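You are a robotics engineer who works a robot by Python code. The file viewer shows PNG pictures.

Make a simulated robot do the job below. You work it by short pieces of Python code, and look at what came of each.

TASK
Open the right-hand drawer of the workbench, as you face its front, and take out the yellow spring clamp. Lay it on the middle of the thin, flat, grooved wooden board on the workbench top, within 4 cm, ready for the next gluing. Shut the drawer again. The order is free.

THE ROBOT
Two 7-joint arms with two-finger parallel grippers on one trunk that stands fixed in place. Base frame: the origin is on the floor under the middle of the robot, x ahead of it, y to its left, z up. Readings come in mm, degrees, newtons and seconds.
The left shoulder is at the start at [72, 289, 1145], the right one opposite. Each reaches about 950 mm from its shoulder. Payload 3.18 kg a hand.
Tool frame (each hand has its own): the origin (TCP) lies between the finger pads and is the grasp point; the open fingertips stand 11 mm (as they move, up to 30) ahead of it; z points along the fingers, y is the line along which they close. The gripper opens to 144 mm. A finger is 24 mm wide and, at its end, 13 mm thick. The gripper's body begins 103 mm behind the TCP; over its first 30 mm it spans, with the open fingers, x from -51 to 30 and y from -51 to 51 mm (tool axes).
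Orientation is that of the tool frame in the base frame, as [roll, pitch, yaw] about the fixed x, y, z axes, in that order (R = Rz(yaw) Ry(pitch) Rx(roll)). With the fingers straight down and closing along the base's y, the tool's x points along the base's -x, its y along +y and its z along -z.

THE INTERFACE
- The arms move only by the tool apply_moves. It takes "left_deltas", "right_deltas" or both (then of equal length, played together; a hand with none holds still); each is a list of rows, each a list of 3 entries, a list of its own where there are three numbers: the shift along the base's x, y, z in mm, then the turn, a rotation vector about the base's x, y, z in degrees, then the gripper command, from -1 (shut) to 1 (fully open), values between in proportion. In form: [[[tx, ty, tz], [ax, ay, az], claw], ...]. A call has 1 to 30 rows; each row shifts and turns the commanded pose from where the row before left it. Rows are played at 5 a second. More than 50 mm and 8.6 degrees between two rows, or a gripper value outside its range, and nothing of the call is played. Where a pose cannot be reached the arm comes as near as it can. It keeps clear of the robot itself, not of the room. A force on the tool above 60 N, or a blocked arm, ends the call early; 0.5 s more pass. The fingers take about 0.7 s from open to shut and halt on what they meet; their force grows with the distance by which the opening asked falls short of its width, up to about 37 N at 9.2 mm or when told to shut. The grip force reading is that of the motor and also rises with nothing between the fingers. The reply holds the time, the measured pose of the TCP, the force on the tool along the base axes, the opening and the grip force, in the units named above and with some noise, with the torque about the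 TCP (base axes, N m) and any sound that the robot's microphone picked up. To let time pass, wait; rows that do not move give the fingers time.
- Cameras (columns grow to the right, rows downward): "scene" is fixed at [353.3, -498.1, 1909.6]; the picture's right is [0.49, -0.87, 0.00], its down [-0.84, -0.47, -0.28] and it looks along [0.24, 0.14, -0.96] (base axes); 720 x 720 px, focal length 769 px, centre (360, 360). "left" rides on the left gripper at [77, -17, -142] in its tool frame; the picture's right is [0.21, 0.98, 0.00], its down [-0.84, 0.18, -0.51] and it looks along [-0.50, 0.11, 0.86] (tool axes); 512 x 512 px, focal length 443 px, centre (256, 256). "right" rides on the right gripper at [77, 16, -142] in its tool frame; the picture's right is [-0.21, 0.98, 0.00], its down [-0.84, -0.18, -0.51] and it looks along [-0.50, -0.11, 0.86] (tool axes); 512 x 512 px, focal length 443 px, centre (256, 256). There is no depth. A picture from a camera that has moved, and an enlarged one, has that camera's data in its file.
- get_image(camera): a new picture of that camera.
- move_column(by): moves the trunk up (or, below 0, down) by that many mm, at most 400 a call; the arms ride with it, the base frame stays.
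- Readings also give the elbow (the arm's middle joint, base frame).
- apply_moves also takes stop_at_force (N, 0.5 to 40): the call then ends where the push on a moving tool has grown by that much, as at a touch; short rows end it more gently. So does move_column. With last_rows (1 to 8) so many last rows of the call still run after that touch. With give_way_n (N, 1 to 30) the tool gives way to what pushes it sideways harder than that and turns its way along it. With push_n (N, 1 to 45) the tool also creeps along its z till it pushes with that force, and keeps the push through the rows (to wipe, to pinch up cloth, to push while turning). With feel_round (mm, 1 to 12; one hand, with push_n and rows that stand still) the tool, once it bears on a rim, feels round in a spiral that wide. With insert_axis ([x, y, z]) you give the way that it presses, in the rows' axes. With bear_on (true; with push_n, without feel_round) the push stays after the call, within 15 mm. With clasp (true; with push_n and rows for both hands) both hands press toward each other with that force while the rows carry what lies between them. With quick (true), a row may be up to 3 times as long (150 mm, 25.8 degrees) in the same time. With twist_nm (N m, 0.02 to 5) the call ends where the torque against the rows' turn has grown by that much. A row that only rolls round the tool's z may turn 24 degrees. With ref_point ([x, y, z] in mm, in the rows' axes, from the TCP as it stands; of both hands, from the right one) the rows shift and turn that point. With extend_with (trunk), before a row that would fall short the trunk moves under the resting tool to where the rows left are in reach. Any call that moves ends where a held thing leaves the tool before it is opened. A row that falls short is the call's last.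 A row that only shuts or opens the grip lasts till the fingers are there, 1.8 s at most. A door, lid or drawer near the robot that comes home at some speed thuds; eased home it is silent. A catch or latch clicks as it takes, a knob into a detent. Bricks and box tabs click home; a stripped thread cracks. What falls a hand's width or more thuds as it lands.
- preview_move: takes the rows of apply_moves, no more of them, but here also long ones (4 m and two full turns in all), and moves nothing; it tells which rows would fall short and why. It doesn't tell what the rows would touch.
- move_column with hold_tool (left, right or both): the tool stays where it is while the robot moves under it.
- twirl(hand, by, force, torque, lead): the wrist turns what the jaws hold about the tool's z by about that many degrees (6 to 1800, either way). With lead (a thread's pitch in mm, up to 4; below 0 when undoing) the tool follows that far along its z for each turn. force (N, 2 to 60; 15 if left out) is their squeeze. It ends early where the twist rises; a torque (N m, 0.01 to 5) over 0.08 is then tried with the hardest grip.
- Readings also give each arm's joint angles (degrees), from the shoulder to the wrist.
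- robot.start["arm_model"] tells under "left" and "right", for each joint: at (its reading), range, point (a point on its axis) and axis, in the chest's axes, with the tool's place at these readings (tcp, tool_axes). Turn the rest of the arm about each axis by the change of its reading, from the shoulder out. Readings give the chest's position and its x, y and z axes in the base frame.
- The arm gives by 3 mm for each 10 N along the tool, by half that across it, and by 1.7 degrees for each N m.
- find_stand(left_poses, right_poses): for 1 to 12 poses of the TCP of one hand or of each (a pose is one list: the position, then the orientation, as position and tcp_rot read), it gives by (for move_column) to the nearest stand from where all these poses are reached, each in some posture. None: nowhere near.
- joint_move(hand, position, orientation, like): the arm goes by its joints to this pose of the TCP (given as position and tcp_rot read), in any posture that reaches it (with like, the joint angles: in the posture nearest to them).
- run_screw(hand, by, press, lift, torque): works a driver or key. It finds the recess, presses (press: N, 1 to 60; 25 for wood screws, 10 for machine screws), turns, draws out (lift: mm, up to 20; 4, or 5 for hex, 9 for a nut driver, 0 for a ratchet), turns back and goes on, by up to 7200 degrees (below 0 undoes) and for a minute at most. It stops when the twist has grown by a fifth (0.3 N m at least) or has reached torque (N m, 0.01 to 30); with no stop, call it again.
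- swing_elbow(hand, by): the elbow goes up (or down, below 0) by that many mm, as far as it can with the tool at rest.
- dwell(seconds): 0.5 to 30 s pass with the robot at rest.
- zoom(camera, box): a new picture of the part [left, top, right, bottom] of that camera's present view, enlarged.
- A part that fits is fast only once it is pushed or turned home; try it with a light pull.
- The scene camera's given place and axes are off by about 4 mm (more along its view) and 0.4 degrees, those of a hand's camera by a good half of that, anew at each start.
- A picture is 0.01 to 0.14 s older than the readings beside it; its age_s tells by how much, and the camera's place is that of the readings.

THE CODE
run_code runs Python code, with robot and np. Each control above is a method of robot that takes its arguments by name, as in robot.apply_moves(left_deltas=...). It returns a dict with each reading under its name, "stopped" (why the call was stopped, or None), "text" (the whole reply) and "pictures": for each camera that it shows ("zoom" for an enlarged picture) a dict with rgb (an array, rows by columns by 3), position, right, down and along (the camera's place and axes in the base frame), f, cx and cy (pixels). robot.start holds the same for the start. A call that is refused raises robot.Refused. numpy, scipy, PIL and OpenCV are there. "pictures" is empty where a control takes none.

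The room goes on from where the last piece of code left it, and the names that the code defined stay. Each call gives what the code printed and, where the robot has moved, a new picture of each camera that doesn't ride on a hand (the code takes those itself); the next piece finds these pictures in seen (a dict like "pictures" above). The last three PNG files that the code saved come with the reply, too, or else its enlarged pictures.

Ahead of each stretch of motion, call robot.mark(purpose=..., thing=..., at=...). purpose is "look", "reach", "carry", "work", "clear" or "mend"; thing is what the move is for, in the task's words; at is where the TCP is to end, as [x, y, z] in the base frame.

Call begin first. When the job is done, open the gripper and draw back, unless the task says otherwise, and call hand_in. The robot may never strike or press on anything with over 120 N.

Request:
begin()

```text
The code runs in /workdir/runs/start0.
time: 0.0
left_position: [412.7, -63.1, 1084.4]
left_tcp_rot: [-179.9, 0.0, -179.9]
left_contact_force: [0.1, -0.2, -0.4]
left_torque: [0.0, 0.01, -0.01]
left_grip_width: 144.0
left_finger_force: 0.0
left_joint angles: [123.9, 2.6, -88.6, 93.4, -98.0, 110.6, -124.3]
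left_elbow: [395.3, 272.6, 1317.3]
right_position: [206.9, -694.9, 1137.0]
right_tcp_rot: [-180.0, 0.0, -179.9]
right_contact_force: [0.5, -0.3, 0.0]
right_torque: [0.01, -0.01, 0.06]
right_grip_width: 143.6
right_finger_force: 0.0
right_joint angles: [119.8, 16.7, 62.7, 101.4, 15.9, 130.4, 6.0]
right_elbow: [380.1, -419.4, 1294.7]
trunk travel left (down, up): [-227.0, 142.0]
chest position: [51.5, -0.4, 1147.6]
chest axes: [[0.9943, -0.0002, -0.1067], [0.0002, 1.0, 0.0], [0.1067, 0.0, 0.9943]]
at 0 s; pictures: scene
```

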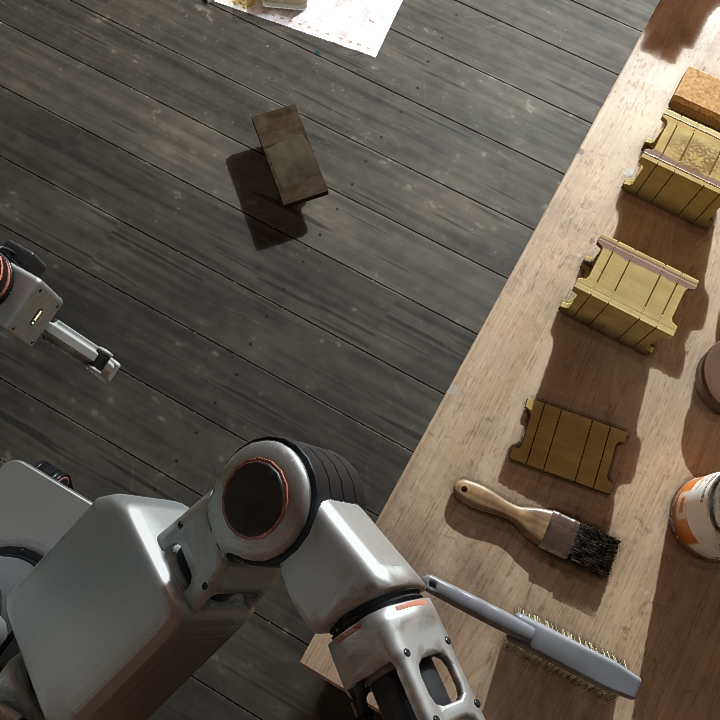

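```python
from PIL import Image
import json
print({k:v for k,v in robot.start.items() if k not in('pictures','text')})
def save(p,name):
    Image.fromarray(np.asarray(p['rgb']).astype(np.uint8)).save(name)
P={}
for c in ['left','right','scene']:
    r=robot.get_image(camera=c)
    p=r['pictures'][c]; P[c]=p
    print(c,{k:v for k,v in p.items() if k!='rgb'})
    save(p,c+'0.png')
```

```text
{'stopped': None, 'time': 0.0, 'left_position': [412.7, -63.1, 1084.4], 'left_tcp_rot': [-179.9, 0.0, -179.9], 'left_contact_force': [0.1, -0.2, -0.4], 'left_torque': [0.0, 0.01, -0.01], 'left_grip_width': 144.0, 'left_finger_force': 0.0, 'left_joint angles': [123.9, 2.6, -88.6, 93.4, -98.0, 110.6, -124.3], 'left_elbow': [395.3, 272.6, 1317.3], 'right_position': [206.9, -694.9, 1137.0], 'right_tcp_rot': [-180.0, 0.0, -179.9], 'right_contact_force': [0.5, -0.3, 0.0], 'right_torque': [0.01, -0.01, 0.06], 'right_grip_width': 143.6, 'right_finger_force': 0.0, 'right_joint angles': [119.8, 16.7, 62.7, 101.4, 15.9, 130.4, 6.0], 'right_elbow': [380.1, -419.4, 1294.7], 'trunk travel left (down, up)': [-227.0, 142.0], 'chest position': [51.5, -0.4, 1147.6], 'chest axes': [[0.9943, -0.0002, -0.1067], [0.0002, 1.0, 0.0], [0.1067, 0.0, 0.9943]], 'arm_model': {'left': {'at': [123.91, 2.56, -88.56, 93.36, -97.97, 110.64, -124.34], 'range': [[-66.0, 170.0], [-23.0, 147.0], [-147.0, 147.0], [2.0, 144.0], [-164.0, 164.0], [-164.0, 164.0], [-172.0, 172.0]], 'point': [[20.0, 215.6, 0.0], [20.0, 288.6, 0.0], [110.5, 293.4, 60.9], [322.5, 273.6, 204.3], [345.7, 165.6, 223.2], [339.8, -62.7, 226.1], [345.7, -62.8, 171.4]], 'axis': [[0.0, -1.0, 0.0], [-0.5579, 0.0, 0.8299], [-0.8291, -0.0446, -0.5574], [0.5587, -0.025, -0.829], [0.0256, 0.9996, -0.0129], [0.6567, 0.4909, 0.5725], [-0.1062, 0.0013, 0.9943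]], 'slides': [False, False, False, False, False, False, False], 'tcp': [366.5, -63.1, -23.5], 'tool_axes': [[-0.9943, -0.0025, -0.1062], [-0.0024, 1.0, -0.0016], [0.1062, -0.0013, -0.9943]]}, 'right': {'at': [119.79, 16.66, 62.72, 101.36, 15.86, 130.38, 5.96], 'range': [[-66.0, 170.0], [-23.0, 147.0], [-147.0, 147.0], [2.0, 144.0], [-164.0, 164.0], [-164.0, 164.0], [-172.0, 172.0]], 'point': [[20.0, -215.7, 0.0], [20.0, -288.6, 0.0], [110.8, -319.9, 52.0], [308.6, -419.6, 181.7], [266.4, -517.3, 216.5], [128.4, -695.1, 255.8], [134.3, -695.1, 201.2]], 'axis': [[0.0, -1.0, 0.0], [0.4969, 0.0, -0.8678], [0.8314, -0.2868, 0.476], [0.3275, -0.4391, -0.8366], [-0.6038, -0.7783, 0.1721], [0.1428, -0.8613, -0.4877], [0.1067, 0.0, -0.9943]], 'slides': [False, False, False, False, False, False, False], 'tcp': [155.2, -695.2, 6.3], 'tool_axes': [[-0.9943, 0.0001, -0.1067], [0.0001, 1.0, 0.0], [0.1067, 0.0, -0.9943]]}}}
left {'position': array([ 335.9,  -80. , 1228. ]), 'right': array([-0.211 ,  0.9775, -0.0024]), 'down': array([0.8425, 0.1831, 0.5065]), 'along': array([ 0.4955,  0.1048, -0.8623]), 'f': 442.6, 'cx': 256.0, 'cy': 256.0, 'age_s': 0.104}
right {'position': array([ 131.3, -678. , 1278.9]), 'right': array([0.2102, 0.9776, 0.0018]), 'down': array([ 0.8418, -0.1819,  0.5081]), 'along': array([ 0.4971, -0.1053, -0.8612]), 'f': 442.6, 'cx': 256.0, 'cy': 256.0, 'age_s': 0.093}
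scene {'position': array([ 353.3, -498.1, 1909.6]), 'right': array([ 0.4911, -0.8711,  0.    ]), 'down': array([-0.837 , -0.4718, -0.2772]), 'along': array([ 0.2415,  0.1361, -0.9608]), 'f': 768.8, 'cx': 360.0, 'cy': 360.0, 'age_s': 0.115}
at 0 s; pictures: left0.png, right0.png, scene0.png
```

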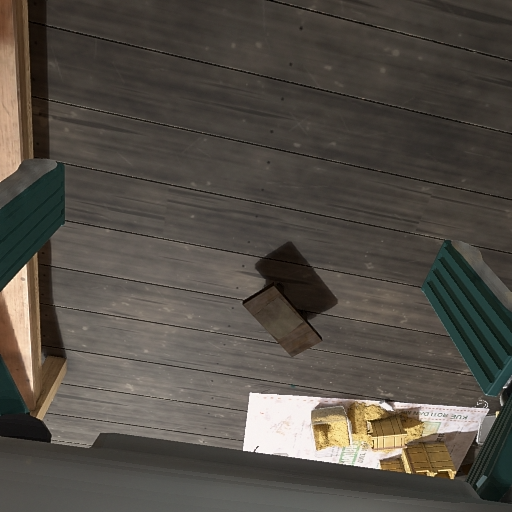

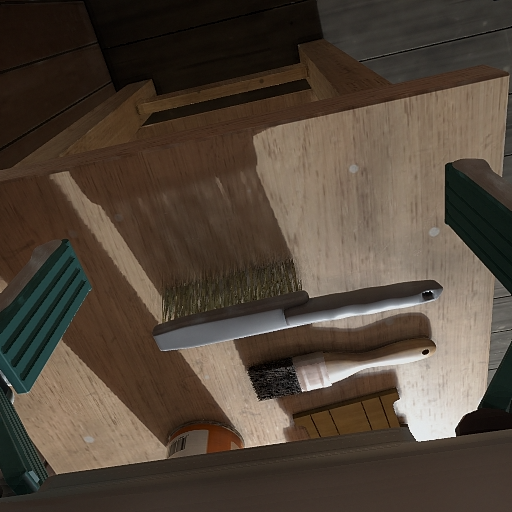

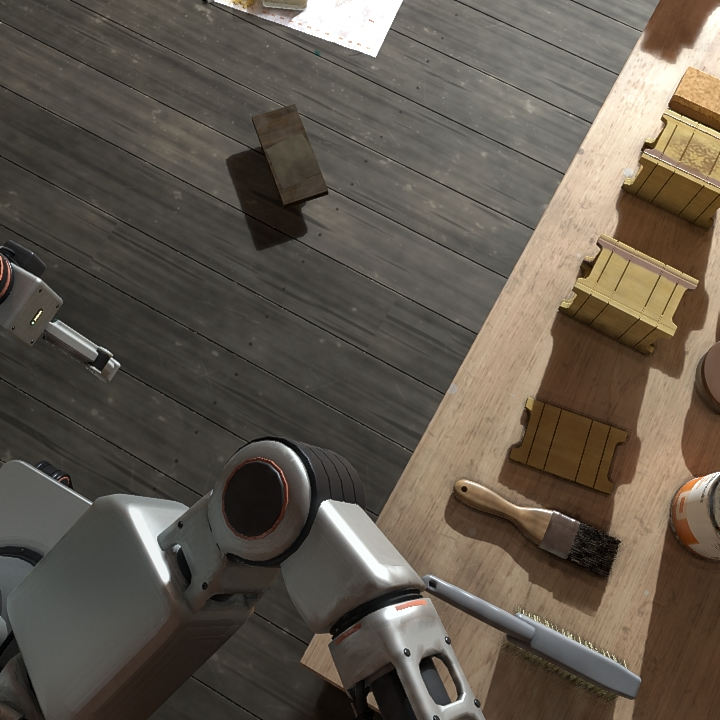

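```python
def ray(p,u,v):
    d=np.array(p['along'])+np.array(p['right'])*(u-p['cx'])/p['f']+np.array(p['down'])*(v-p['cy'])/p['f']
    return np.array(p['position'],float),d/np.linalg.norm(d)
def tri(*obs):
    A=np.zeros((3,3));b=np.zeros(3);rs=[]
    for p,u,v in obs:
        o,d=ray(p,u,v);M=np.eye(3)-np.outer(d,d);A+=M;b+=M@o;rs.append((o,M))
    x=np.linalg.solve(A,b)
    return x.round(1),[round(float(np.linalg.norm(M@(x-o))),1) for o,M in rs]
def hit(p,u,v,val,ax=2):
    o,d=ray(p,u,v);return (o+d*(val-o[ax])/d[ax]).round(1)
def proj(p,x):
    d=np.array(x,float)-np.array(p['position']);z=d@np.array(p['along'])
    return np.array([p['cx']+p['f']*(d@np.array(p['right']))/z,p['cy']+p['f']*(d@np.array(p['down']))/z]).round(1)
print('corner',tri((P['right'],508,75),(P['scene'],301,662)))
print('brush hole',tri((P['right'],425,351),(P['scene'],463,489)))
print('wire hole',tri((P['right'],428,295),(P['scene'],432,583)))
print('board c',tri((P['right'],293,416),(P['scene'],610,492)),tri((P['right'],397,391),(P['scene'],509,457)))
z=robot.zoom(camera='scene',box=[480,360,660,540]);save(z['pictures']['zoom'],'z1.png')
z=robot.zoom(camera='left',box=[0,0,256,256]);save(z['pictures']['zoom'],'z2.png')
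z=robot.zoom(camera='left',box=[0,240,256,496]);save(z['pictures']['zoom'],'z3.png')
```

```text
corner (array([ 233.1, -481.2,  879.5]), [0.2, 0.2])
brush hole (array([ 522.3, -559.2,  890.9]), [0.7, 0.7])
wire hole (array([ 394.5, -573.9,  950.2]), [0.1, 0.1])
board c (array([ 616.8, -731.3,  877.5]), [0.3, 0.3]) (array([ 591.5, -593.4,  883.2]), [0.2, 0.2])
at 0 s; pictures: z1.png, z2.png, z3.png
```

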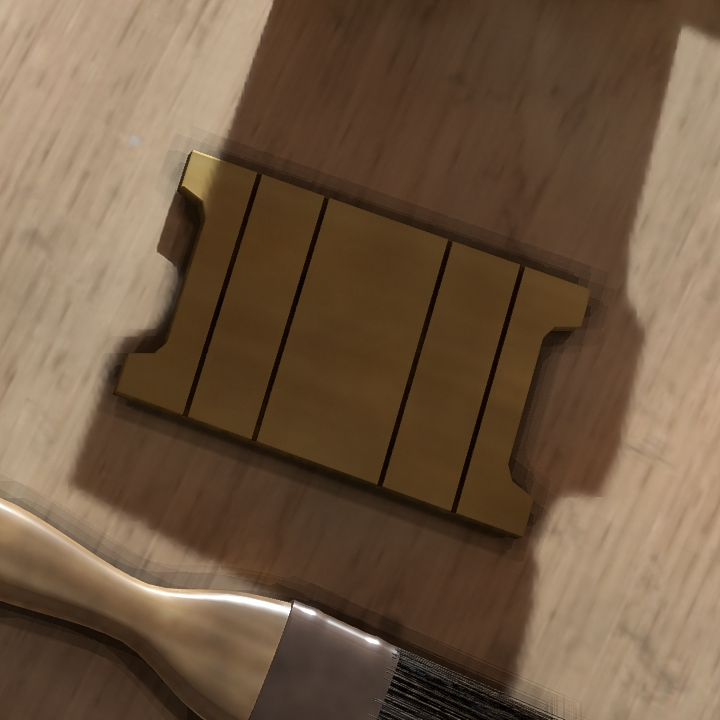

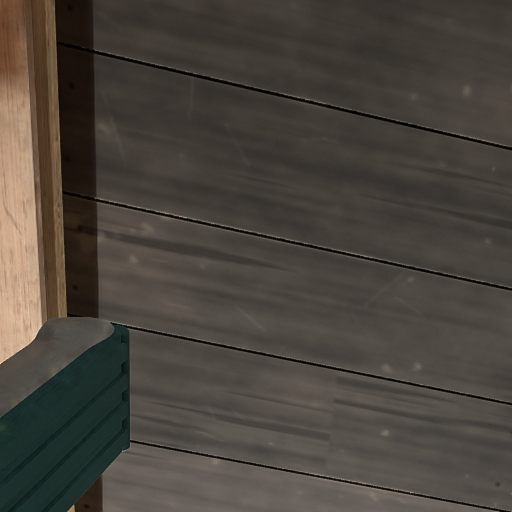

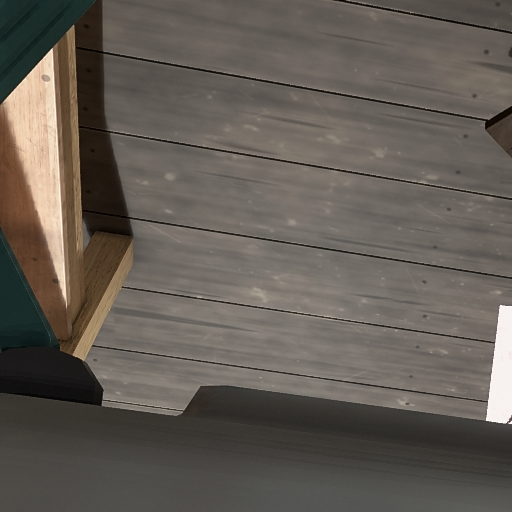

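```python
print('far leg foot',hit(P['left'],66,358,0),hit(P['left'],46,356,0))
print('near leg foot',hit(P['right'],323,39,0),hit(P['right'],298,44,0),hit(P['right'],152,79,0))
for uv in [(301,662),(377,520),(500,290),(659,0)]: print('edge',hit(P['scene'],*uv,878))
zb=lambda u,v:(480+u/4,360+v/4)
cs=[hit(P['scene'],*zb(*q),882) for q in [(192,151),(590,287),(521,537),(115,393)]]
print(cs,np.mean(cs,0))
from scipy.spatial.transform import Rotation as Rot
def Rof(rpy): return Rot.from_euler('xyz',rpy,degrees=True)
def rpy(R): return R.as_euler('xyz',degrees=True).round(2).tolist()
R0=Rof([180,0,180])
for hx in [500,600,700]:
  for tilt in [-90,-70]:
    for yaw in [0,20,35]:
        R=Rot.from_euler('z',yaw,degrees=True)*Rot.from_euler('x',tilt,degrees=True)*R0
        poses=[[hx,-490,780]+rpy(R),[hx,-200,780]+rpy(R)]
        a=robot.find_stand(left_poses=poses); b=robot.find_stand(right_poses=poses)
        print(hx,tilt,yaw,'L',a.get('by'),'R',b.get('by'))
print(a['text'])
```

```text
far leg foot [1622.8 -529.7    0. ] [1628.4 -602.3    0. ]
near leg foot [ 265.2 -526.1    0. ] [ 263.1 -591.6    0. ] [ 264.7 -993.     0. ]
edge [ 232.8 -481.1  878. ]
edge [ 432.5 -479.2  878. ]
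edge [ 802.2 -475.6  878. ]
edge [1376.8 -475.5  878. ]
[array([ 677.8, -579.7,  882. ]), array([ 701.4, -717.9,  882. ]), array([ 613.1, -732.1,  882. ]), array([ 590.1, -593.8,  882. ])] [ 645.6   -655.875  882.   ]
500 -90 0 L None R None
500 -90 20 L None R None
500 -90 35 L None R 0.0
500 -70 0 L None R None
500 -70 20 L None R 100.0
500 -70 35 L None R 0.0
600 -90 0 L None R None
600 -90 20 L None R None
600 -90 35 L None R -100.0
600 -70 0 L None R None
600 -70 20 L None R None
600 -70 35 L None R 0.0
700 -90 0 L None R None
700 -90 20 L None R -100.0
700 -90 35 L None R -100.0
700 -70 0 L None R None
700 -70 20 L None R -100.0
700 -70 35 L None R -100.0
by: None
at 0 s; pictures: scene
```

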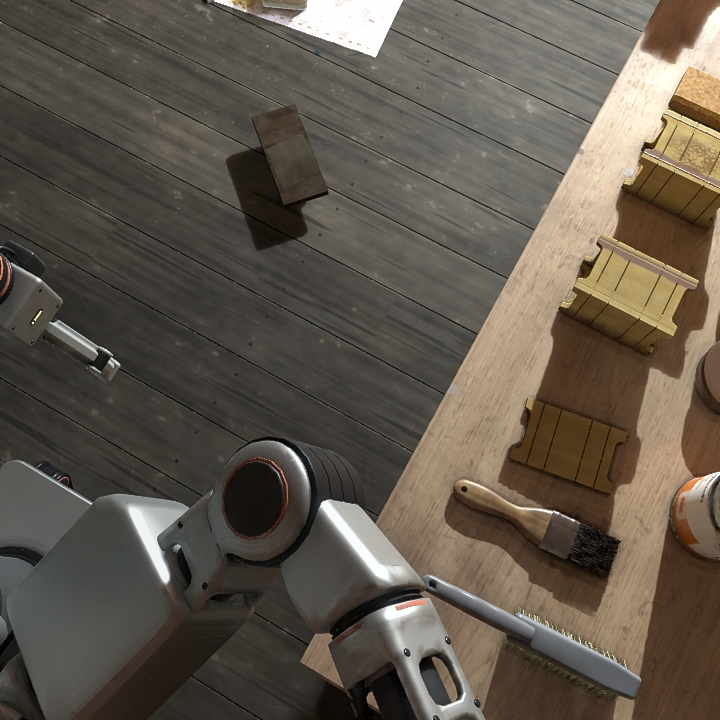

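```python
def toolR(yaw,tilt,roll=0):
    return Rot.from_euler('z',yaw,degrees=True)*Rot.from_euler('x',-tilt,degrees=True)*R0*Rot.from_euler('z',roll,degrees=True)
for hx in [550,650]:
 for tilt in [90,70,50]:
  for yaw in [0,15,30,45]:
    out=[]
    for roll in [0,90,180,270]:
        R=toolR(yaw,tilt,roll)
        o=[]
        for y in [-490,-250]:
            poses=[[hx,y,780]+rpy(R)]
            o.append((robot.find_stand(left_poses=poses).get('by'),robot.find_stand(right_poses=poses).get('by')))
        out.append(f"r{roll}: L{o[0][0]},{o[1][0]} R{o[0][1]},{o[1][1]}")
    print(hx,tilt,yaw,' | '.join(out))
```

```text
solution.py:74: UserWarning: Gimbal lock detected. Setting third angle to zero since it is not possible to uniquely determine all angles.
550 90 0 r0: LNone,-200.0 R-100.0,None | r90: LNone,-200.0 R-100.0,None | r180: LNone,-200.0 R-100.0,None | r270: LNone,-200.0 R-100.0,None
550 90 15 r0: LNone,-100.0 R0.0,None | r90: LNone,-100.0 R0.0,None | r180: LNone,-100.0 R0.0,None | r270: LNone,-100.0 R0.0,None
550 90 30 r0: LNone,-100.0 R0.0,-100.0 | r90: LNone,-100.0 R0.0,-100.0 | r180: LNone,-100.0 R0.0,-100.0 | r270: LNone,-100.0 R0.0,-100.0
550 90 45 r0: LNone,-100.0 R0.0,0.0 | r90: LNone,None R0.0,0.0 | r180: LNone,-100.0 R0.0,0.0 | r270: LNone,-100.0 R0.0,0.0
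550 70 0 r0: LNone,-100.0 R0.0,None | r90: LNone,-100.0 R0.0,None | r180: LNone,-100.0 R0.0,None | r270: LNone,-100.0 R0.0,None
550 70 15 r0: LNone,-100.0 R0.0,100.0 | r90: LNone,-100.0 R0.0,None | r180: LNone,-100.0 R0.0,100.0 | r270: LNone,-100.0 R0.0,100.0
550 70 30 r0: LNone,0.0 R0.0,0.0 | r90: LNone,0.0 R0.0,0.0 | r180: LNone,0.0 R0.0,0.0 | r270: LNone,0.0 R0.0,0.0
550 70 45 r0: LNone,0.0 R0.0,0.0 | r90: LNone,100.0 R0.0,0.0 | r180: LNone,0.0 R0.0,0.0 | r270: LNone,0.0 R0.0,0.0
550 50 0 r0: LNone,-100.0 R0.0,None | r90: LNone,-100.0 R0.0,None | r180: LNone,-100.0 R0.0,None | r270: LNone,-100.0 R0.0,100.0
550 50 15 r0: LNone,-100.0 R0.0,100.0 | r90: LNone,-100.0 R0.0,100.0 | r180: LNone,-100.0 R0.0,100.0 | r270: LNone,-100.0 R0.0,100.0
550 50 30 r0: LNone,-100.0 R0.0,0.0 | r90: LNone,-100.0 R0.0,0.0 | r180: LNone,-100.0 R0.0,0.0 | r270: LNone,-100.0 R0.0,0.0
550 50 45 r0: LNone,0.0 R0.0,0.0 | r90: LNone,0.0 R0.0,0.0 | r180: LNone,-100.0 R0.0,0.0 | r270: LNone,0.0 R0.0,0.0
650 90 0 r0: LNone,-200.0 R-200.0,None | r90: LNone,-200.0 R-200.0,None | r180: LNone,-200.0 R-200.0,None | r270: LNone,-200.0 R-200.0,None
650 90 15 r0: LNone,-200.0 R-100.0,-100.0 | r90: LNone,-200.0 R-100.0,-100.0 | r180: LNone,-200.0 R-100.0,-100.0 | r270: LNone,-200.0 R-100.0,-100.0
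650 90 30 r0: LNone,-200.0 R-100.0,-100.0 | r90: LNone,-200.0 R-100.0,-100.0 | r180: LNone,-200.0 R-100.0,-100.0 | r270: LNone,-200.0 R-100.0,-100.0
650 90 45 r0: LNone,-200.0 R0.0,-100.0 | r90: LNone,None R0.0,-100.0 | r180: LNone,-100.0 R0.0,-100.0 | r270: LNone,-100.0 R0.0,-100.0
650 70 0 r0: LNone,-200.0 R-100.0,None | r90: LNone,-200.0 R-100.0,None | r180: LNone,-200.0 R-100.0,None | r270: LNone,-200.0 R-100.0,None
650 70 15 r0: LNone,-200.0 R-100.0,-100.0 | r90: LNone,-200.0 R-100.0,None | r180: LNone,-200.0 R-100.0,-100.0 | r270: LNone,-200.0 R-100.0,-100.0
650 70 30 r0: LNone,-100.0 R0.0,-100.0 | r90: LNone,-100.0 R0.0,-100.0 | r180: LNone,-100.0 R0.0,-100.0 | r270: LNone,-100.0 R0.0,-100.0
650 70 45 r0: LNone,-100.0 R0.0,0.0 | r90: LNone,0.0 R0.0,0.0 | r180: LNone,-100.0 R0.0,0.0 | r270: LNone,-100.0 R0.0,0.0
650 50 0 r0: LNone,-200.0 R-100.0,-100.0 | r90: LNone,-200.0 R-100.0,-100.0 | r180: LNone,-200.0 R-100.0,-200.0 | r270: LNone,-200.0 R-100.0,-100.0
650 50 15 r0: LNone,-200.0 R0.0,0.0 | r90: LNone,-200.0 R0.0,0.0 | r180: LNone,-200.0 R0.0,0.0 | r270: LNone,-200.0 R0.0,-100.0
650 50 30 r0: LNone,-200.0 R0.0,0.0 | r90: LNone,-200.0 R0.0,0.0 | r180: LNone,-200.0 R0.0,0.0 | r270: LNone,-200.0 R0.0,0.0
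650 50 45 r0: LNone,-100.0 R0.0,0.0 | r90: LNone,-100.0 R0.0,0.0 | r180: LNone,-200.0 R0.0,0.0 | r270: LNone,-100.0 R0.0,0.0
at 0 s; pictures: scene
```

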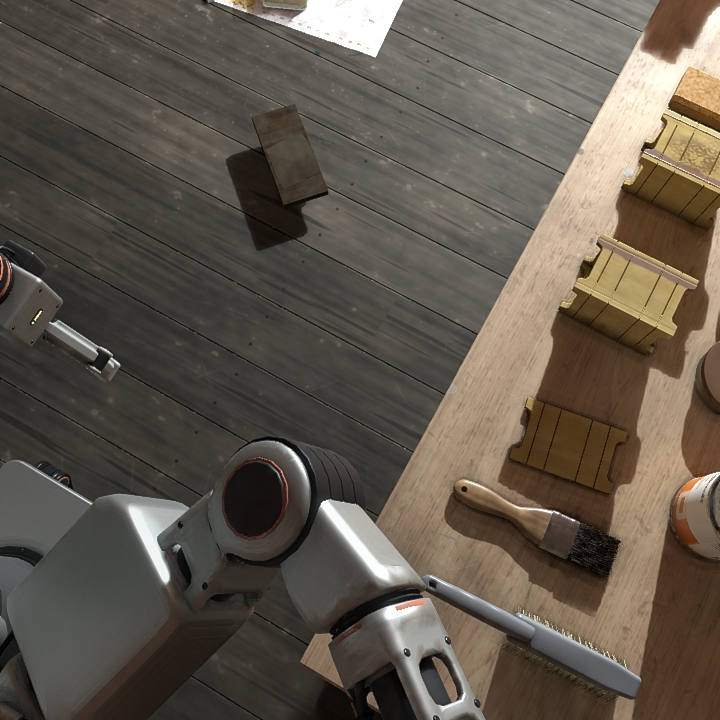

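```python
import warnings; warnings.filterwarnings('ignore')
S=dict(robot.start)
def upd(r):
    for k,v in r.items():
        if k not in('pictures',): S[k]=v
    return r
def pose(h): return np.array(S[h+'_position'],float),Rof(S[h+'_tcp_rot'])
G={'left':1.0,'right':1.0}
def gcmd(w): return w/72-1
def rows_to(h,pos,R=None,g=None,n=None,step=35,ang=6.5,start=None,g0=None):
    p0,Ra=start if start else pose(h)
    R=Ra if R is None else R
    d=np.array(pos,float)-p0; rv=(R*Ra.inv()).as_rotvec(degrees=True)
    g0=G[h] if g0 is None else g0
    g=g0 if g is None else g
    if n is None: n=int(max(2,np.ceil(np.linalg.norm(d)/step)+1,np.ceil(np.linalg.norm(rv)/ang)+1))
    w=np.ones(n)
    if n>=4: w[0]=w[-1]=0.5
    w/=w.sum(); c=np.cumsum(w)
    return [[(d*w[i]).tolist(),(rv*w[i]).tolist(),float(np.clip(g0+(g-g0)*c[i],-1,1))] for i in range(n)]
def show(r,h):
    print('stopped:',r['stopped'])
    for k in ['position','tcp_rot','contact_force','torque','grip_width','finger_force','joint angles','elbow']: print(' ',k,r.get(h+'_'+k))
    for k in r:
        if not k.startswith(('left_','right_')) and k not in('pictures','text','stopped','arm_model','chest axes'): print(' ',k,r[k])
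def play(h,rows,**kw):
    r=upd(robot.apply_moves(**{h+'_deltas':rows},**kw)); G[h]=rows[-1][2]; show(r,h); return r
def snap(c,name=None):
    p=robot.get_image(camera=c)['pictures'][c]
    if name: save(p,name)
    return p
def zoom(c,box,name=None):
    p=robot.zoom(camera=c,box=box)['pictures']['zoom']
    if name: save(p,name)
    return p
tgt=[440,120,1060]
rows=rows_to('left',tgt,toolR(0,58))
pv=robot.preview_move(left_deltas=rows); print(pv['text'])
```

```text
every row is in reach
at 0 s; pictures: scene
```

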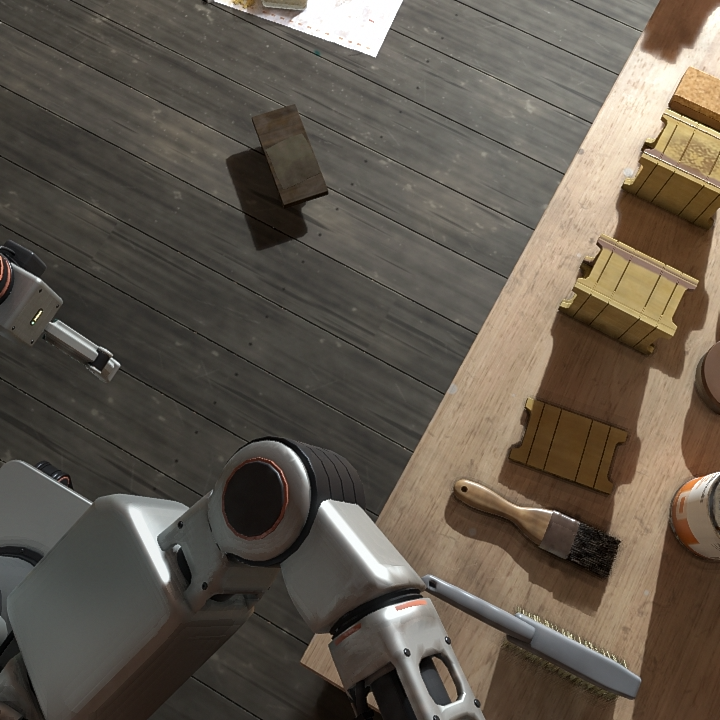

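```python
robot.mark(purpose='look',thing='right-hand drawer of the workbench',at=tgt)
r=play('left',rows)
L1=snap('left','left1.png')
print({k:v for k,v in L1.items() if k!='rgb'})
```

```text
stopped: None
  position [441.7, 118.8, 1060.6]
  tcp_rot [-121.8, 0.0, -180.0]
  contact_force [-0.1, 0.3, 0.2]
  torque [0.0, 0.01, -0.01]
  grip_width 144.0
  finger_force 0.0
  joint angles [78.1, 63.0, -60.4, 125.9, -76.0, 64.4, -142.2]
  elbow [255.6, 601.3, 1103.8]
  time 2.6
  left joints allow a turn about the tool's z of [30.0, -320.0]
  trunk travel left (down, up) [-227.0, 142.0]
  chest position [51.5, -0.4, 1147.6]
{'position': array([ 362.8,  232.1, 1150.5]), 'right': array([-0.2107,  0.5159, -0.8304]), 'down': array([0.8423, 0.5268, 0.1135]), 'along': array([ 0.496 , -0.6755, -0.5455]), 'f': 442.6, 'cx': 256.0, 'cy': 256.0, 'age_s': 0.11}
at 3 s; pictures: scene, left1.png
```

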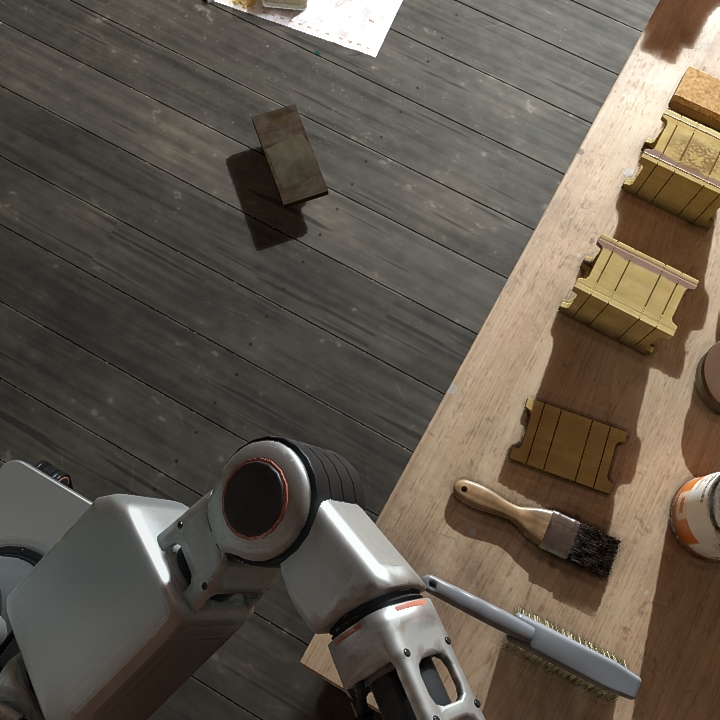

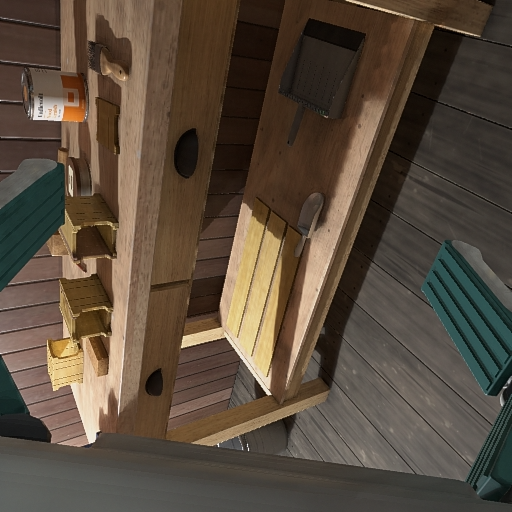

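```python
Z1=zoom('left',[143,110,229,196]); Z2=zoom('left',[60,0,320,320]); Z3=zoom('left',[112,338,198,424])
for z,n in[(Z1,'z1.png'),(Z2,'z2.png'),(Z3,'z3.png')]:
    a=np.asarray(z['rgb']).astype(float); a=255*(a/255)**0.6
    Image.fromarray(a.astype(np.uint8)).save(n)
    print({k:v for k,v in z.items() if k!='rgb'},z['rgb'].shape)
```

```text
{'position': array([ 362.8,  232.1, 1150.5]), 'right': array([-0.2107,  0.5159, -0.8304]), 'down': array([0.8423, 0.5268, 0.1135]), 'along': array([ 0.496 , -0.6755, -0.5455]), 'f': 2635.0, 'cx': 672.7, 'cy': 869.2, 'age_s': 0.11} (512, 512, 3)
{'position': array([ 362.8,  232.1, 1150.5]), 'right': array([-0.2107,  0.5159, -0.8304]), 'down': array([0.8423, 0.5268, 0.1135]), 'along': array([ 0.496 , -0.6755, -0.5455]), 'f': 708.2, 'cx': 361.6, 'cy': 409.6, 'age_s': 0.11} (512, 512, 3)
{'position': array([ 362.8,  232.1, 1150.5]), 'right': array([-0.2107,  0.5159, -0.8304]), 'down': array([0.8423, 0.5268, 0.1135]), 'along': array([ 0.496 , -0.6755, -0.5455]), 'f': 2635.0, 'cx': 857.3, 'cy': -488.2, 'age_s': 0.11} (512, 512, 3)
at 3 s; pictures: z1.png, z2.png, z3.png
```

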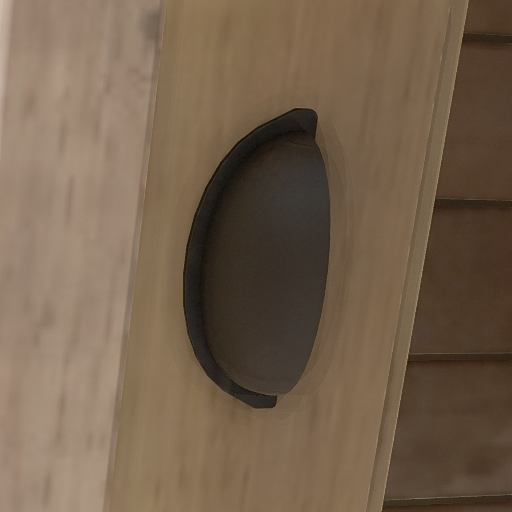

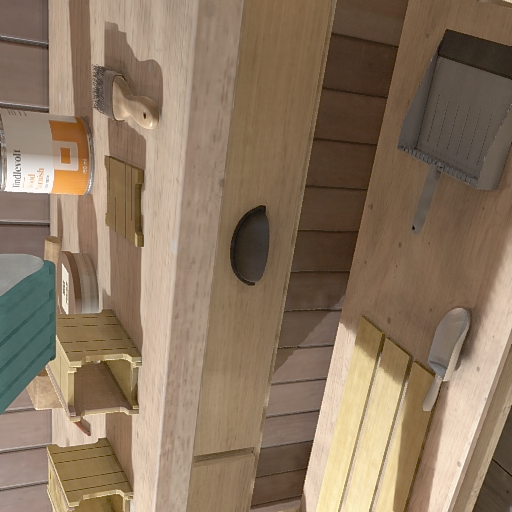

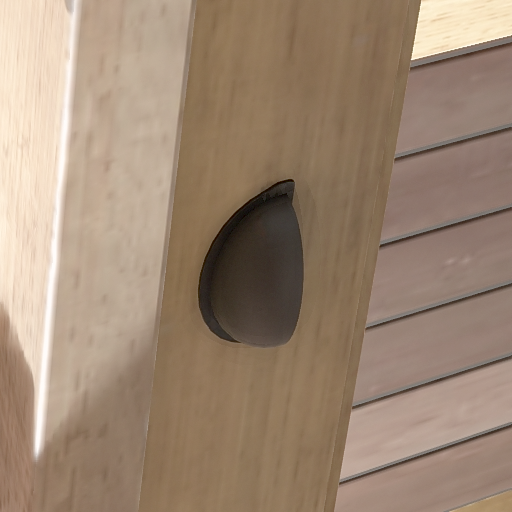

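```python
print('top edge check',hit(Z2,196,0,878),hit(Z2,157,511,878), hit(Z1,10,0,878))
print('top lower edge',hit(Z1,162,0,-478,1),hit(Z1,105,511,-478,1))
print('board',tri((Z2,143,170),(P['scene'],*zb(115,393))),tri((Z2,143,246),(P['scene'],*zb(192,151))))
for yf in [-505,-515,-525,-535]:
    print(yf,'flange ends',hit(Z1,317,111,yf,1),hit(Z1,275,407,yf,1),'flange top',hit(Z1,184,265,yf,1),'dome top',hit(Z1,203,265,yf+2,1))
    print('   drawer bottom',hit(Z1,452,0,yf,1),hit(Z1,368,511,yf,1),'rail',hit(Z1,468,0,yf,1),'gap',hit(Z2,225,455,yf,1),'far',hit(Z3,293,180,yf,1))
    zb_=hit(Z1,317,111,yf,1)[2]
    print('   rim',[hit(Z1,u,v,zb_).tolist() for u,v in [(316,140),(326,170),(330,210),(329,250),(323,300),(312,350),(298,385),(285,394)]])
```

```text
top edge check [ 400.8 -487.3  878. ] [1000.8 -473.4  878. ] [ 560.3 -481.   878. ]
top lower edge [ 556.5 -478.   834.8] [ 716.  -478.   834.4]
board (array([ 588.8, -593.8,  883.6]), [0.9, 0.9]) (array([ 675.8, -580.1,  883. ]), [1.7, 1.7])
-505 flange ends [ 594.7 -505.   767.4] [ 694. -505.  767.] flange top [ 645.4 -505.   805.5] dome top [ 644.5 -503.   800. ]
   drawer bottom [ 557.5 -505.   726.5] [ 733.6 -505.   725.7] rail [ 557.2 -505.   720.8] gap [ 950.1 -505.   774.6] far [1215.5 -505.   767.6]
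   rim [[603.2, -502.9, 767.4], [609.4, -493.4, 767.4], [619.9, -486.9, 767.4], [631.7, -483.6, 767.4], [647.8, -482.6, 767.4], [665.5, -484.8, 767.4], [680.0, -490.6, 767.4], [686.6, -498.6, 767.4]]
-515 flange ends [ 597.8 -515.   762.2] [ 698.5 -515.   761.8] flange top [ 649.2 -515.   800.8] dome top [ 648.4 -513.   795.3]
   drawer bottom [ 560.2 -515.   720.7] [ 738.6 -515.   720. ] rail [ 559.8 -515.   715. ] gap [ 958.1 -515.   769.5] far [1227.1 -515.   762.4]
   rim [[606.4, -512.8, 762.2], [612.8, -503.2, 762.2], [623.4, -496.7, 762.2], [635.3, -493.3, 762.2], [651.6, -492.3, 762.2], [669.6, -494.5, 762.2], [684.3, -500.4, 762.2], [691.0, -508.5, 762.2]]
-525 flange ends [ 601. -525.  757.] [ 703.  -525.   756.6] flange top [ 653.  -525.   796.1] dome top [ 652.2 -523.   790.5]
   drawer bottom [ 562.8 -525.   715. ] [ 743.7 -525.   714.2] rail [ 562.4 -525.   709.2] gap [ 966.1 -525.   764.4] far [1238.6 -525.   757.2]
   rim [[609.7, -522.8, 757.0], [616.1, -513.1, 757.0], [626.9, -506.4, 757.0], [639.0, -503.0, 757.0], [655.5, -502.0, 757.0], [673.7, -504.2, 757.0], [688.6, -510.2, 757.0], [695.4, -518.4, 757.0]]
-535 flange ends [ 604.1 -535.   751.8] [ 707.5 -535.   751.4] flange top [ 656.9 -535.   791.4] dome top [ 656.  -533.   785.7]
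   drawer bottom [ 565.5 -535.   709.2] [ 748.7 -535.   708.5] rail [ 565.1 -535.   703.3] gap [ 974.  -535.   759.3] far [1250.2 -535.   752. ]
   rim [[612.9, -532.8, 751.8], [619.5, -522.9, 751.8], [630.4, -516.2, 751.8], [642.6, -512.8, 751.8], [659.4, -511.7, 751.8], [677.8, -514.0, 751.8], [692.9, -520.0, 751.8], [699.8, -528.3, 751.8]]
at 3 s; pictures: none, as the robot has not moved
```

```python
def cupR(al,be,flip=False):
    a,b=np.radians([al,be])
    n=np.array([0,np.sin(a),np.cos(a)])
    z=np.cos(b)*np.array([0,-np.cos(a),np.sin(a)])+np.sin(b)*np.array([1.,0,0])
    y=n if flip else -n
    return Rot.from_matrix(np.c_[np.cross(y,z),y,z])
for al in [0,15,30,45,60]:
  for be in [15,25,35,45,55]:
    out=[]
    for fl in [False,True]:
        R=cupR(al,be,fl); o=[]
        for ys in [[-500],[-500,-400,-300],[-500,-400,-300,-220]]:
            o.append(robot.find_stand(right_poses=[[645,y,760]+rpy(R) for y in ys]).get('by'))
        out.append(o)
    print(al,be,out)
```

```text
0 15 [[-100.0, -200.0, -200.0], [-100.0, -200.0, -200.0]]
0 25 [[-100.0, -100.0, -200.0], [-100.0, -100.0, -200.0]]
0 35 [[-100.0, -100.0, -100.0], [-100.0, -100.0, -100.0]]
0 45 [[0.0, -100.0, -100.0], [0.0, -100.0, -100.0]]
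0 55 [[0.0, 0.0, 0.0], [0.0, 0.0, 0.0]]
15 15 [[-100.0, -200.0, -200.0], [-100.0, -200.0, -200.0]]
15 25 [[-100.0, -100.0, -200.0], [-100.0, -100.0, -200.0]]
15 35 [[-100.0, -100.0, -100.0], [-100.0, -100.0, -100.0]]
15 45 [[-100.0, -100.0, -100.0], [-100.0, -100.0, -100.0]]
15 55 [[0.0, -100.0, -100.0], [0.0, -100.0, -100.0]]
30 15 [[-200.0, -200.0, -200.0], [-200.0, -200.0, -200.0]]
30 25 [[-100.0, -200.0, -200.0], [-100.0, -200.0, -200.0]]
30 35 [[-100.0, -100.0, -200.0], [-100.0, -100.0, -200.0]]
30 45 [[-100.0, -100.0, -100.0], [-100.0, -100.0, -100.0]]
30 55 [[-100.0, -100.0, -100.0], [-100.0, -100.0, -100.0]]
45 15 [[-200.0, -200.0, -200.0], [-200.0, -200.0, -200.0]]
45 25 [[-200.0, -200.0, -200.0], [-200.0, -200.0, -200.0]]
45 35 [[-200.0, -200.0, -200.0], [-200.0, -200.0, -200.0]]
45 45 [[-100.0, -100.0, -100.0], [-100.0, -100.0, -100.0]]
45 55 [[-100.0, -100.0, -100.0], [-100.0, -100.0, -100.0]]
60 15 [[-200.0, -200.0, -200.0], [-200.0, -200.0, -200.0]]
60 25 [[-200.0, -200.0, -200.0], [-200.0, -200.0, -200.0]]
60 35 [[-200.0, -200.0, -200.0], [-200.0, -200.0, -200.0]]
60 45 [[-100.0, -100.0, -100.0], [-100.0, -100.0, -100.0]]
60 55 [[-100.0, -100.0, -100.0], [-100.0, -100.0, -100.0]]
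at 3 s; pictures: scene
```

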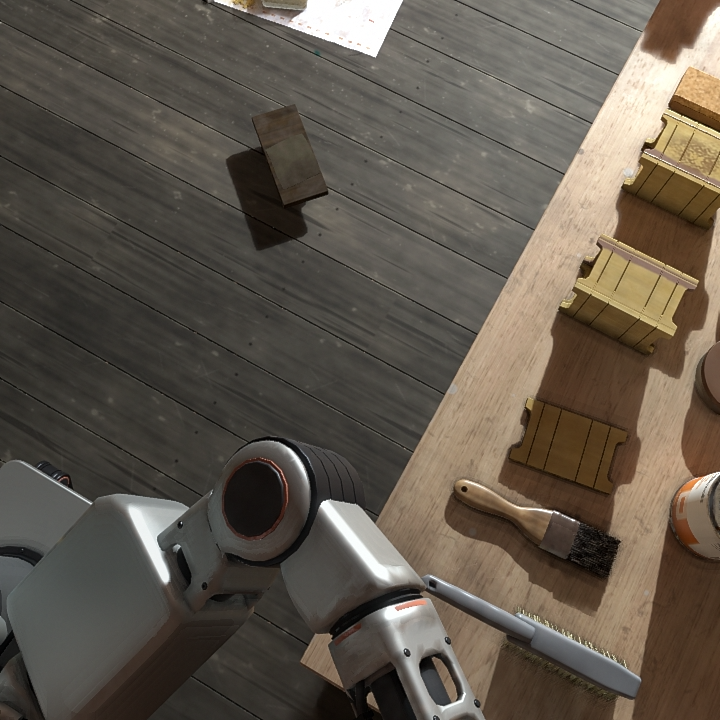

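```python
from scipy.optimize import least_squares
AM=robot.start['arm_model']
def fk(h,q,cp=None,ca=None):
    m=AM[h]; cp=np.array(S['chest position'] if cp is None else cp,float); ca=np.array(S['chest axes'] if ca is None else ca,float).T
    Rm=np.eye(3); t=np.zeros(3); pts=[]
    for i in range(7):
        p=np.array(m['point'][i]); a=np.array(m['axis'][i]); a=a/np.linalg.norm(a)
        pts.append(Rm@p+t)
        Ri=Rot.from_rotvec(a*np.radians(q[i]-m['at'][i])).as_matrix()
        t=Rm@(p-Ri@p)+t; Rm=Rm@Ri
    pts.append(Rm@np.array(m['tcp'])+t)
    return np.array([ca@p+cp for p in pts]),Rot.from_matrix(ca@Rm@np.array(m['tool_axes']).T)
pts,Rr=fk('left',S['left_joint angles']);print(pts.round(0),rpy(Rr))
def ik(h,pos,R,q0,cp=None,ca=None,w=0.05,elz=None):
    rg=np.array(AM[h]['range']); q0=np.clip(q0,rg[:,0]+.1,rg[:,1]-.1)
    def f(q):
        p,Rr=fk(h,q,cp,ca)
        e=[p[-1]-pos,5*(Rr*R.inv()).as_rotvec(degrees=True),w*(q-q0)]
        if elz is not None: e.append([0.3*(p[3,2]-elz)])
        return np.concatenate(e)
    s=least_squares(f,q0,bounds=(rg[:,0],rg[:,1]))
    return s.x,np.linalg.norm(s.fun[:6])
def follow(h,q,way,cp=None,ca=None,n=8,verbose=True):
    pts,Ra=fk(h,q,cp,ca); p0=pts[-1]
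    for pos,R in way:
        rv=(R*Ra.inv()).as_rotvec()
        for i in range(1,n+1):
            q,e=ik(h,p0+(np.array(pos)-p0)*i/n,Rot.from_rotvec(rv*i/n)*Ra,q,cp,ca)
        pts,_=fk(h,q,cp,ca)
        if verbose: print(np.round(pos),'q',q.round(0),'e',round(e,1),'elbow',pts[3].round(0),'wrist',pts[5].round(0))
        p0,Ra=np.array(pos,float),R
    return q
RC=cupR(35,28)
q=follow('right',np.array(S['right_joint angles']),[([450,-500,1120],toolR(15,45)),([610,-390,930],RC)])
cp=np.array(S['chest position'])+[0,0,-200]
q=follow('right',q,[([610,-400,720],RC),([645,-495,765],RC),([645,-380,765],RC),([645,-230,765],RC)],cp=cp)
r1=rows_to('right',[450,-500,1120],toolR(15,45)); r2=rows_to('right',[610,-390,930],RC,start=(np.array([450,-500,1120.]),toolR(15,45)))
print(len(r1),len(r2)); print(robot.preview_move(right_deltas=r1+r2)['text'])
```

```text
[[  71.  215. 1145.]
 [  71.  288. 1145.]
 [ 119.  385. 1130.]
 [ 256.  600. 1101.]
 [ 334.  525. 1131.]
 [ 441.  333. 1192.]
 [ 441.  286. 1163.]
 [ 441.  119. 1060.]] [-121.82, -0.08, -179.95]
[ 450 -500 1120] q [ 67. -22.  22. 127.  43. 135.  30.] e 0.0 elbow [ 384. -164. 1003.] wrist [ 404. -329. 1297.]
[ 610 -390  930] q [ 32.  26. -52.  88.  51. 126. 115.] e 0.0 elbow [ 238. -425.  850.] wrist [ 492. -209.  803.]
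[ 610 -400  720] q [ 32.  27. -52.  86.  52. 127. 117.] e 0.0 elbow [ 236. -430.  652.] wrist [ 492. -219.  593.]
[ 645 -495  765] q [ 39.  38. -53.  87.  68. 120. 125.] e 0.0 elbow [ 249. -494.  701.] wrist [ 527. -314.  638.]
[ 645 -380  765] q [ 38.  24. -52.  85.  56. 123. 114.] e 0.0 elbow [ 269. -415.  665.] wrist [ 527. -199.  638.]
[ 645 -230  765] q [ 40.   4. -53.  73.  42. 127. 107.] e 0.0 elbow [ 289. -288.  652.] wrist [527. -49. 638.]
10 14
right hand would fall short: row 7, 8, 9, 10, 11, 12, 13, 14, 15, 16, 17, 18, 19, 20, 21, 22, 23, 24 (row 7: the arm would meet the robot's body; short by 11.0 mm and 2.0 degrees; another posture of the arm reaches the last pose; with extend_with the robot looks for a place from which the rows are in reach)
at 3 s; pictures: scene
```

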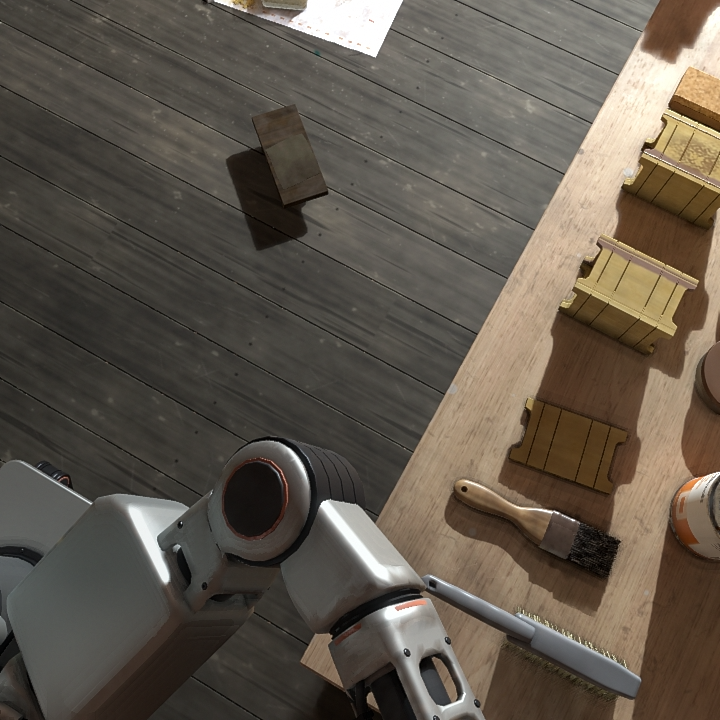

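```python
def boxd(p,lo,hi):
    return np.linalg.norm(np.maximum(np.maximum(np.array(lo)-p,p-np.array(hi)),0),axis=-1)
def clear(pts,dy=0):
    segs=np.concatenate([np.linspace(pts[1],pts[3],10),np.linspace(pts[3],pts[5],10)])
    B=[([233,-1100,835],[1720,-478,878]),([263,-600,0],[335,-525,835]),([335,-900,708],[970,-525+dy,832])]
    return min(boxd(segs,*b).min() for b in B)
rng=np.random.default_rng(0)
def sols(h,pos,R,cp,ca=None,N=60):
    rg=np.array(AM[h]['range']); out=[]
    for i in range(N):
        q0=rng.uniform(rg[:,0],rg[:,1]); q0[0]=rng.uniform(0,130); q0[1]=rng.uniform(-20,70); q0[2]=rng.uniform(-90,110)
        q,e=ik(h,np.array(pos,float),R,q0,cp,ca,w=0.01)
        if e<1: out.append(q)
    return out
import time
for al,be,dz in [(35,28,-200),(15,28,-200),(15,35,-100)]:
    t=time.time()
    cp=np.array(S['chest position'])+[0,0,dz]
    ss=sols('right',[645,-495,765],cupR(al,be),cp,N=40)
    print(al,be,dz,time.time()-t)
    for q in sorted(ss,key=lambda q:q[2]):
        pts,_=fk('right',q,cp)
        print('  ',q.round(0),'elbow',pts[3].round(0),'clear',round(clear(pts)))
```

```text
35 28 -200 15.130269527435303
   [ 49.  43. -71.  87.  69. 135. 120.] elbow [ 277. -513.  743.] clear 12
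   [  42.   40.  -59.   87.  -23. -126.   32.] elbow [ 259. -503.  717.] clear 22
   [  38.   38.  -52.   87.  -32. -119.   26.] elbow [ 248. -493.  699.] clear 36
   [  37.   37.  -50.   87.  -34. -117.   25.] elbow [ 245. -490.  694.] clear 40
   [  37.   37.  -50.   87.  -34. -117.   25.] elbow [ 245. -489.  694.] clear 40
   [  33.   34.  -43.   87.  -42. -110.   20.] elbow [ 233. -475.  676.] clear 58
   [  30.   31.  -37.   87.  -49. -105.   17.] elbow [ 225. -461.  662.] clear 74
   [ 27.  27. -30.  87. -57. -98.  13.] elbow [ 215. -441.  646.] clear 97
   [ 26.  26. -28.  87.  62.  96. 134.] elbow [ 212. -434.  641.] clear 104
   [ 26.  25. -28.  87. -60. -95.  12.] elbow [ 211. -433.  640.] clear 106
   [ 26.  25. -28.  87. -60. -95.  12.] elbow [ 211. -433.  640.] clear 106
   [ 23.  19. -19.  87.  59.  86. 139.] elbow [ 201. -398.  622.] clear 139
   [ 23.  18. -17.  87.  58.  84. 140.] elbow [ 199. -391.  619.] clear 145
   [ 20.   5.  -2.  87. -95. -67.   6.] elbow [ 192. -321.  602.] clear 206
   [ 20.   4.  -0.  87. -97. -66.   6.] elbow [ 192. -312.  601.] clear 212
   [ 23. -12.  18.  87.  25.  49. 170.] elbow [ 204. -220.  612.] clear 223
   [ 23. -13.  19.  87.  24.  49. 171.] elbow [ 204. -219.  612.] clear 223
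   [ 23. -14.  20.  87.  23.  48. 172.] elbow [ 206. -214.  614.] clear 223
   [  28.  -22.   32.   87.    3.   43. -172.] elbow [ 223. -168.  636.] clear 223
   [  28.  -22.   32.   87.    3.   43. -172.] elbow [ 223. -168.  636.] clear 223
   [  28.  -22.   32.   87.    3.   43. -172.] elbow [ 223. -168.  636.] clear 223
   [  28.  -22.   32.   87.    3.   43. -172.] elbow [ 223. -168.  636.] clear 223
   [  28.  -22.   32.   87.    3.   43. -172.] elbow [ 223. -168.  636.] clear 223
   [  28.  -23.   33.   87. -158.  -43.   32.] elbow [ 225. -163.  639.] clear 223
   [  28.  -23.   33.   87.   -0.   43. -170.] elbow [ 225. -163.  639.] clear 223
   [  28.  -23.   33.   87.   -0.   43. -170.] elbow [ 225. -163.  639.] clear 223
   [  28.  -23.   33.   87.   -0.   43. -170.] elbow [ 225. -163.  639.] clear 223
   [  28.  -23.   33.   87.   -0.   43. -170.] elbow [ 225. -163.  639.] clear 223
   [  96.  -23.  147.   87. -132.  105. -139.] elbow [ 413. -163.  917.] clear 223
   [  96.  -23.  147.   87.  115. -105.  108.] elbow [ 413. -163.  917.] clear 223
   [  96.  -23.  147.   87.  115. -105.  108.] elbow [ 413. -163.  917.] clear 223
   [  96.  -23.  147.   87. -132.  105. -139.] elbow [ 413. -163.  917.] clear 223
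15 28 -200 12.808718204498291
   [ 68.  45. -90.  96.  77. 164. 111.] elbow [ 319. -524.  815.] clear 1
   [  49.   41.  -62.   96.    6. -139.   45.] elbow [ 280. -509.  742.] clear 16
   [ 47.  40. -59.  96.  80. 136. 119.] elbow [ 276. -505.  733.] clear 20
   [ 46.  40. -58.  96.  80. 135. 119.] elbow [ 274. -503.  730.] clear 22
   [  46.   40.  -57.   96.   -0. -135.   39.] elbow [ 273. -502.  727.] clear 23
   [ 45.  39. -56.  96.  80. 134. 119.] elbow [ 271. -500.  724.] clear 25
   [ 43.  39. -53.  96.  79. 131. 120.] elbow [ 268. -496.  717.] clear 29
   [  42.   38.  -52.   96.   -7. -130.   34.] elbow [ 265. -494.  713.] clear 31
   [  40.   36.  -47.   96.  -12. -126.   30.] elbow [ 259. -485.  701.] clear 40
   [  31.   27.  -32.   96.  -32. -110.   15.] elbow [ 235. -442.  657.] clear 88
   [  30.   25.  -29.   96.  -36. -106.   12.] elbow [ 230. -430.  648.] clear 101
   [  29.   25.  -28.   96.  -36. -106.   12.] elbow [ 230. -429.  648.] clear 101
   [  29.   24.  -27.   96.  -38. -104.   11.] elbow [ 228. -424.  644.] clear 107
   [ 27.  20. -22.  96.  76.  98. 127.] elbow [ 221. -401.  631.] clear 131
   [ 24.  11. -12.  96. -58. -85.  -1.] elbow [ 211. -352.  614.] clear 180
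   [ 23.   7.  -8.  96.  72.  80. 131.] elbow [ 208. -331.  609.] clear 200
   [ 23.   7.  -8.  96.  71.  79. 131.] elbow [ 208. -327.  609.] clear 203
   [ 23.   3.  -4.  96.  70.  74. 133.] elbow [ 206. -305.  606.] clear 212
   [ 23.  -8.   7.  96.  64.  60. 139.] elbow [ 207. -242.  609.] clear 235
   [ 25. -16.  15.  96. -96. -50.  -9.] elbow [ 212. -196.  622.] clear 235
   [  26.  -20.   19.   96. -103.  -45.   -8.] elbow [ 217. -174.  631.] clear 235
   [ 26. -21.  21.  96.  52.  43. 150.] elbow [ 218. -168.  634.] clear 235
   [ 27. -23.  23.  96.  50.  41. 152.] elbow [ 221. -158.  639.] clear 235
   [ 27. -23.  23.  96.  50.  41. 152.] elbow [ 221. -158.  639.] clear 235
   [  27.  -23.   23.   96. -109.  -41.   -6.] elbow [ 221. -158.  639.] clear 235
   [  27.  -23.   23.   96. -109.  -41.   -6.] elbow [ 221. -158.  639.] clear 235
15 35 -100 13.975592613220215
   [  71.   42. -109.   89.   44. -153.   88.] elbow [ 331. -508.  912.] clear 12
   [  64.   43.  -99.   89.   32. -147.   78.] elbow [ 314. -514.  890.] clear 0
   [  57.   43.  -89.   89.   21. -141.   68.] elbow [ 296. -515.  867.] clear 0
   [  49.   42.  -76.   89.    7. -133.   57.] elbow [ 274. -511.  838.] clear 0
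   [  39.   39.  -60.   89.  -10. -122.   44.] elbow [ 245. -498.  801.] clear 10
   [ 34.  36. -52.  89.  84. 116. 140.] elbow [ 231. -486.  782.] clear 34
   [  31.   35.  -47.   89.  -24. -112.   34.] elbow [ 222. -477.  771.] clear 48
   [ 24.  28. -33.  89.  79. 100. 142.] elbow [ 198. -442.  739.] clear 95
   [ 24.  27. -32.  89. -40. -99.  23.] elbow [ 196. -439.  737.] clear 99
   [ 23.  26. -30.  89. -43. -96.  21.] elbow [ 193. -432.  732.] clear 106
   [ 18.  17. -18.  89. -58. -83.  14.] elbow [ 175. -384.  708.] clear 150
   [ 17.  13. -14.  89. -63. -78.  11.] elbow [ 171. -365.  702.] clear 165
   [ 16.   7.  -7.  89.  69.  70. 150.] elbow [ 166. -330.  695.] clear 190
   [ 16.   3.  -2.  89. -78. -64.   7.] elbow [ 164. -305.  693.] clear 206
   [ 16.   2.  -1.  89. -80. -63.   7.] elbow [ 164. -300.  692.] clear 209
   [ 16.  -2.   4.  89. -86. -58.   6.] elbow [ 165. -276.  692.] clear 219
   [ 17.  -9.  11.  89.  57.  50. 160.] elbow [ 169. -240.  697.] clear 219
   [ 17.  -9.  11.  89. -97. -50.   6.] elbow [ 169. -239.  697.] clear 219
   [ 18. -13.  16.  89.  51.  44. 165.] elbow [ 174. -213.  703.] clear 219
   [ 19. -16.  19.  89.  47.  42. 168.] elbow [ 178. -200.  708.] clear 219
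   [ 20. -19.  23.  89.  42.  38. 172.] elbow [ 183. -184.  714.] clear 219
   [  22.  -23.   29.   89. -130.  -34.   17.] elbow [ 192. -161.  725.] clear 219
at 3 s; pictures: none, as the robot has not moved
```

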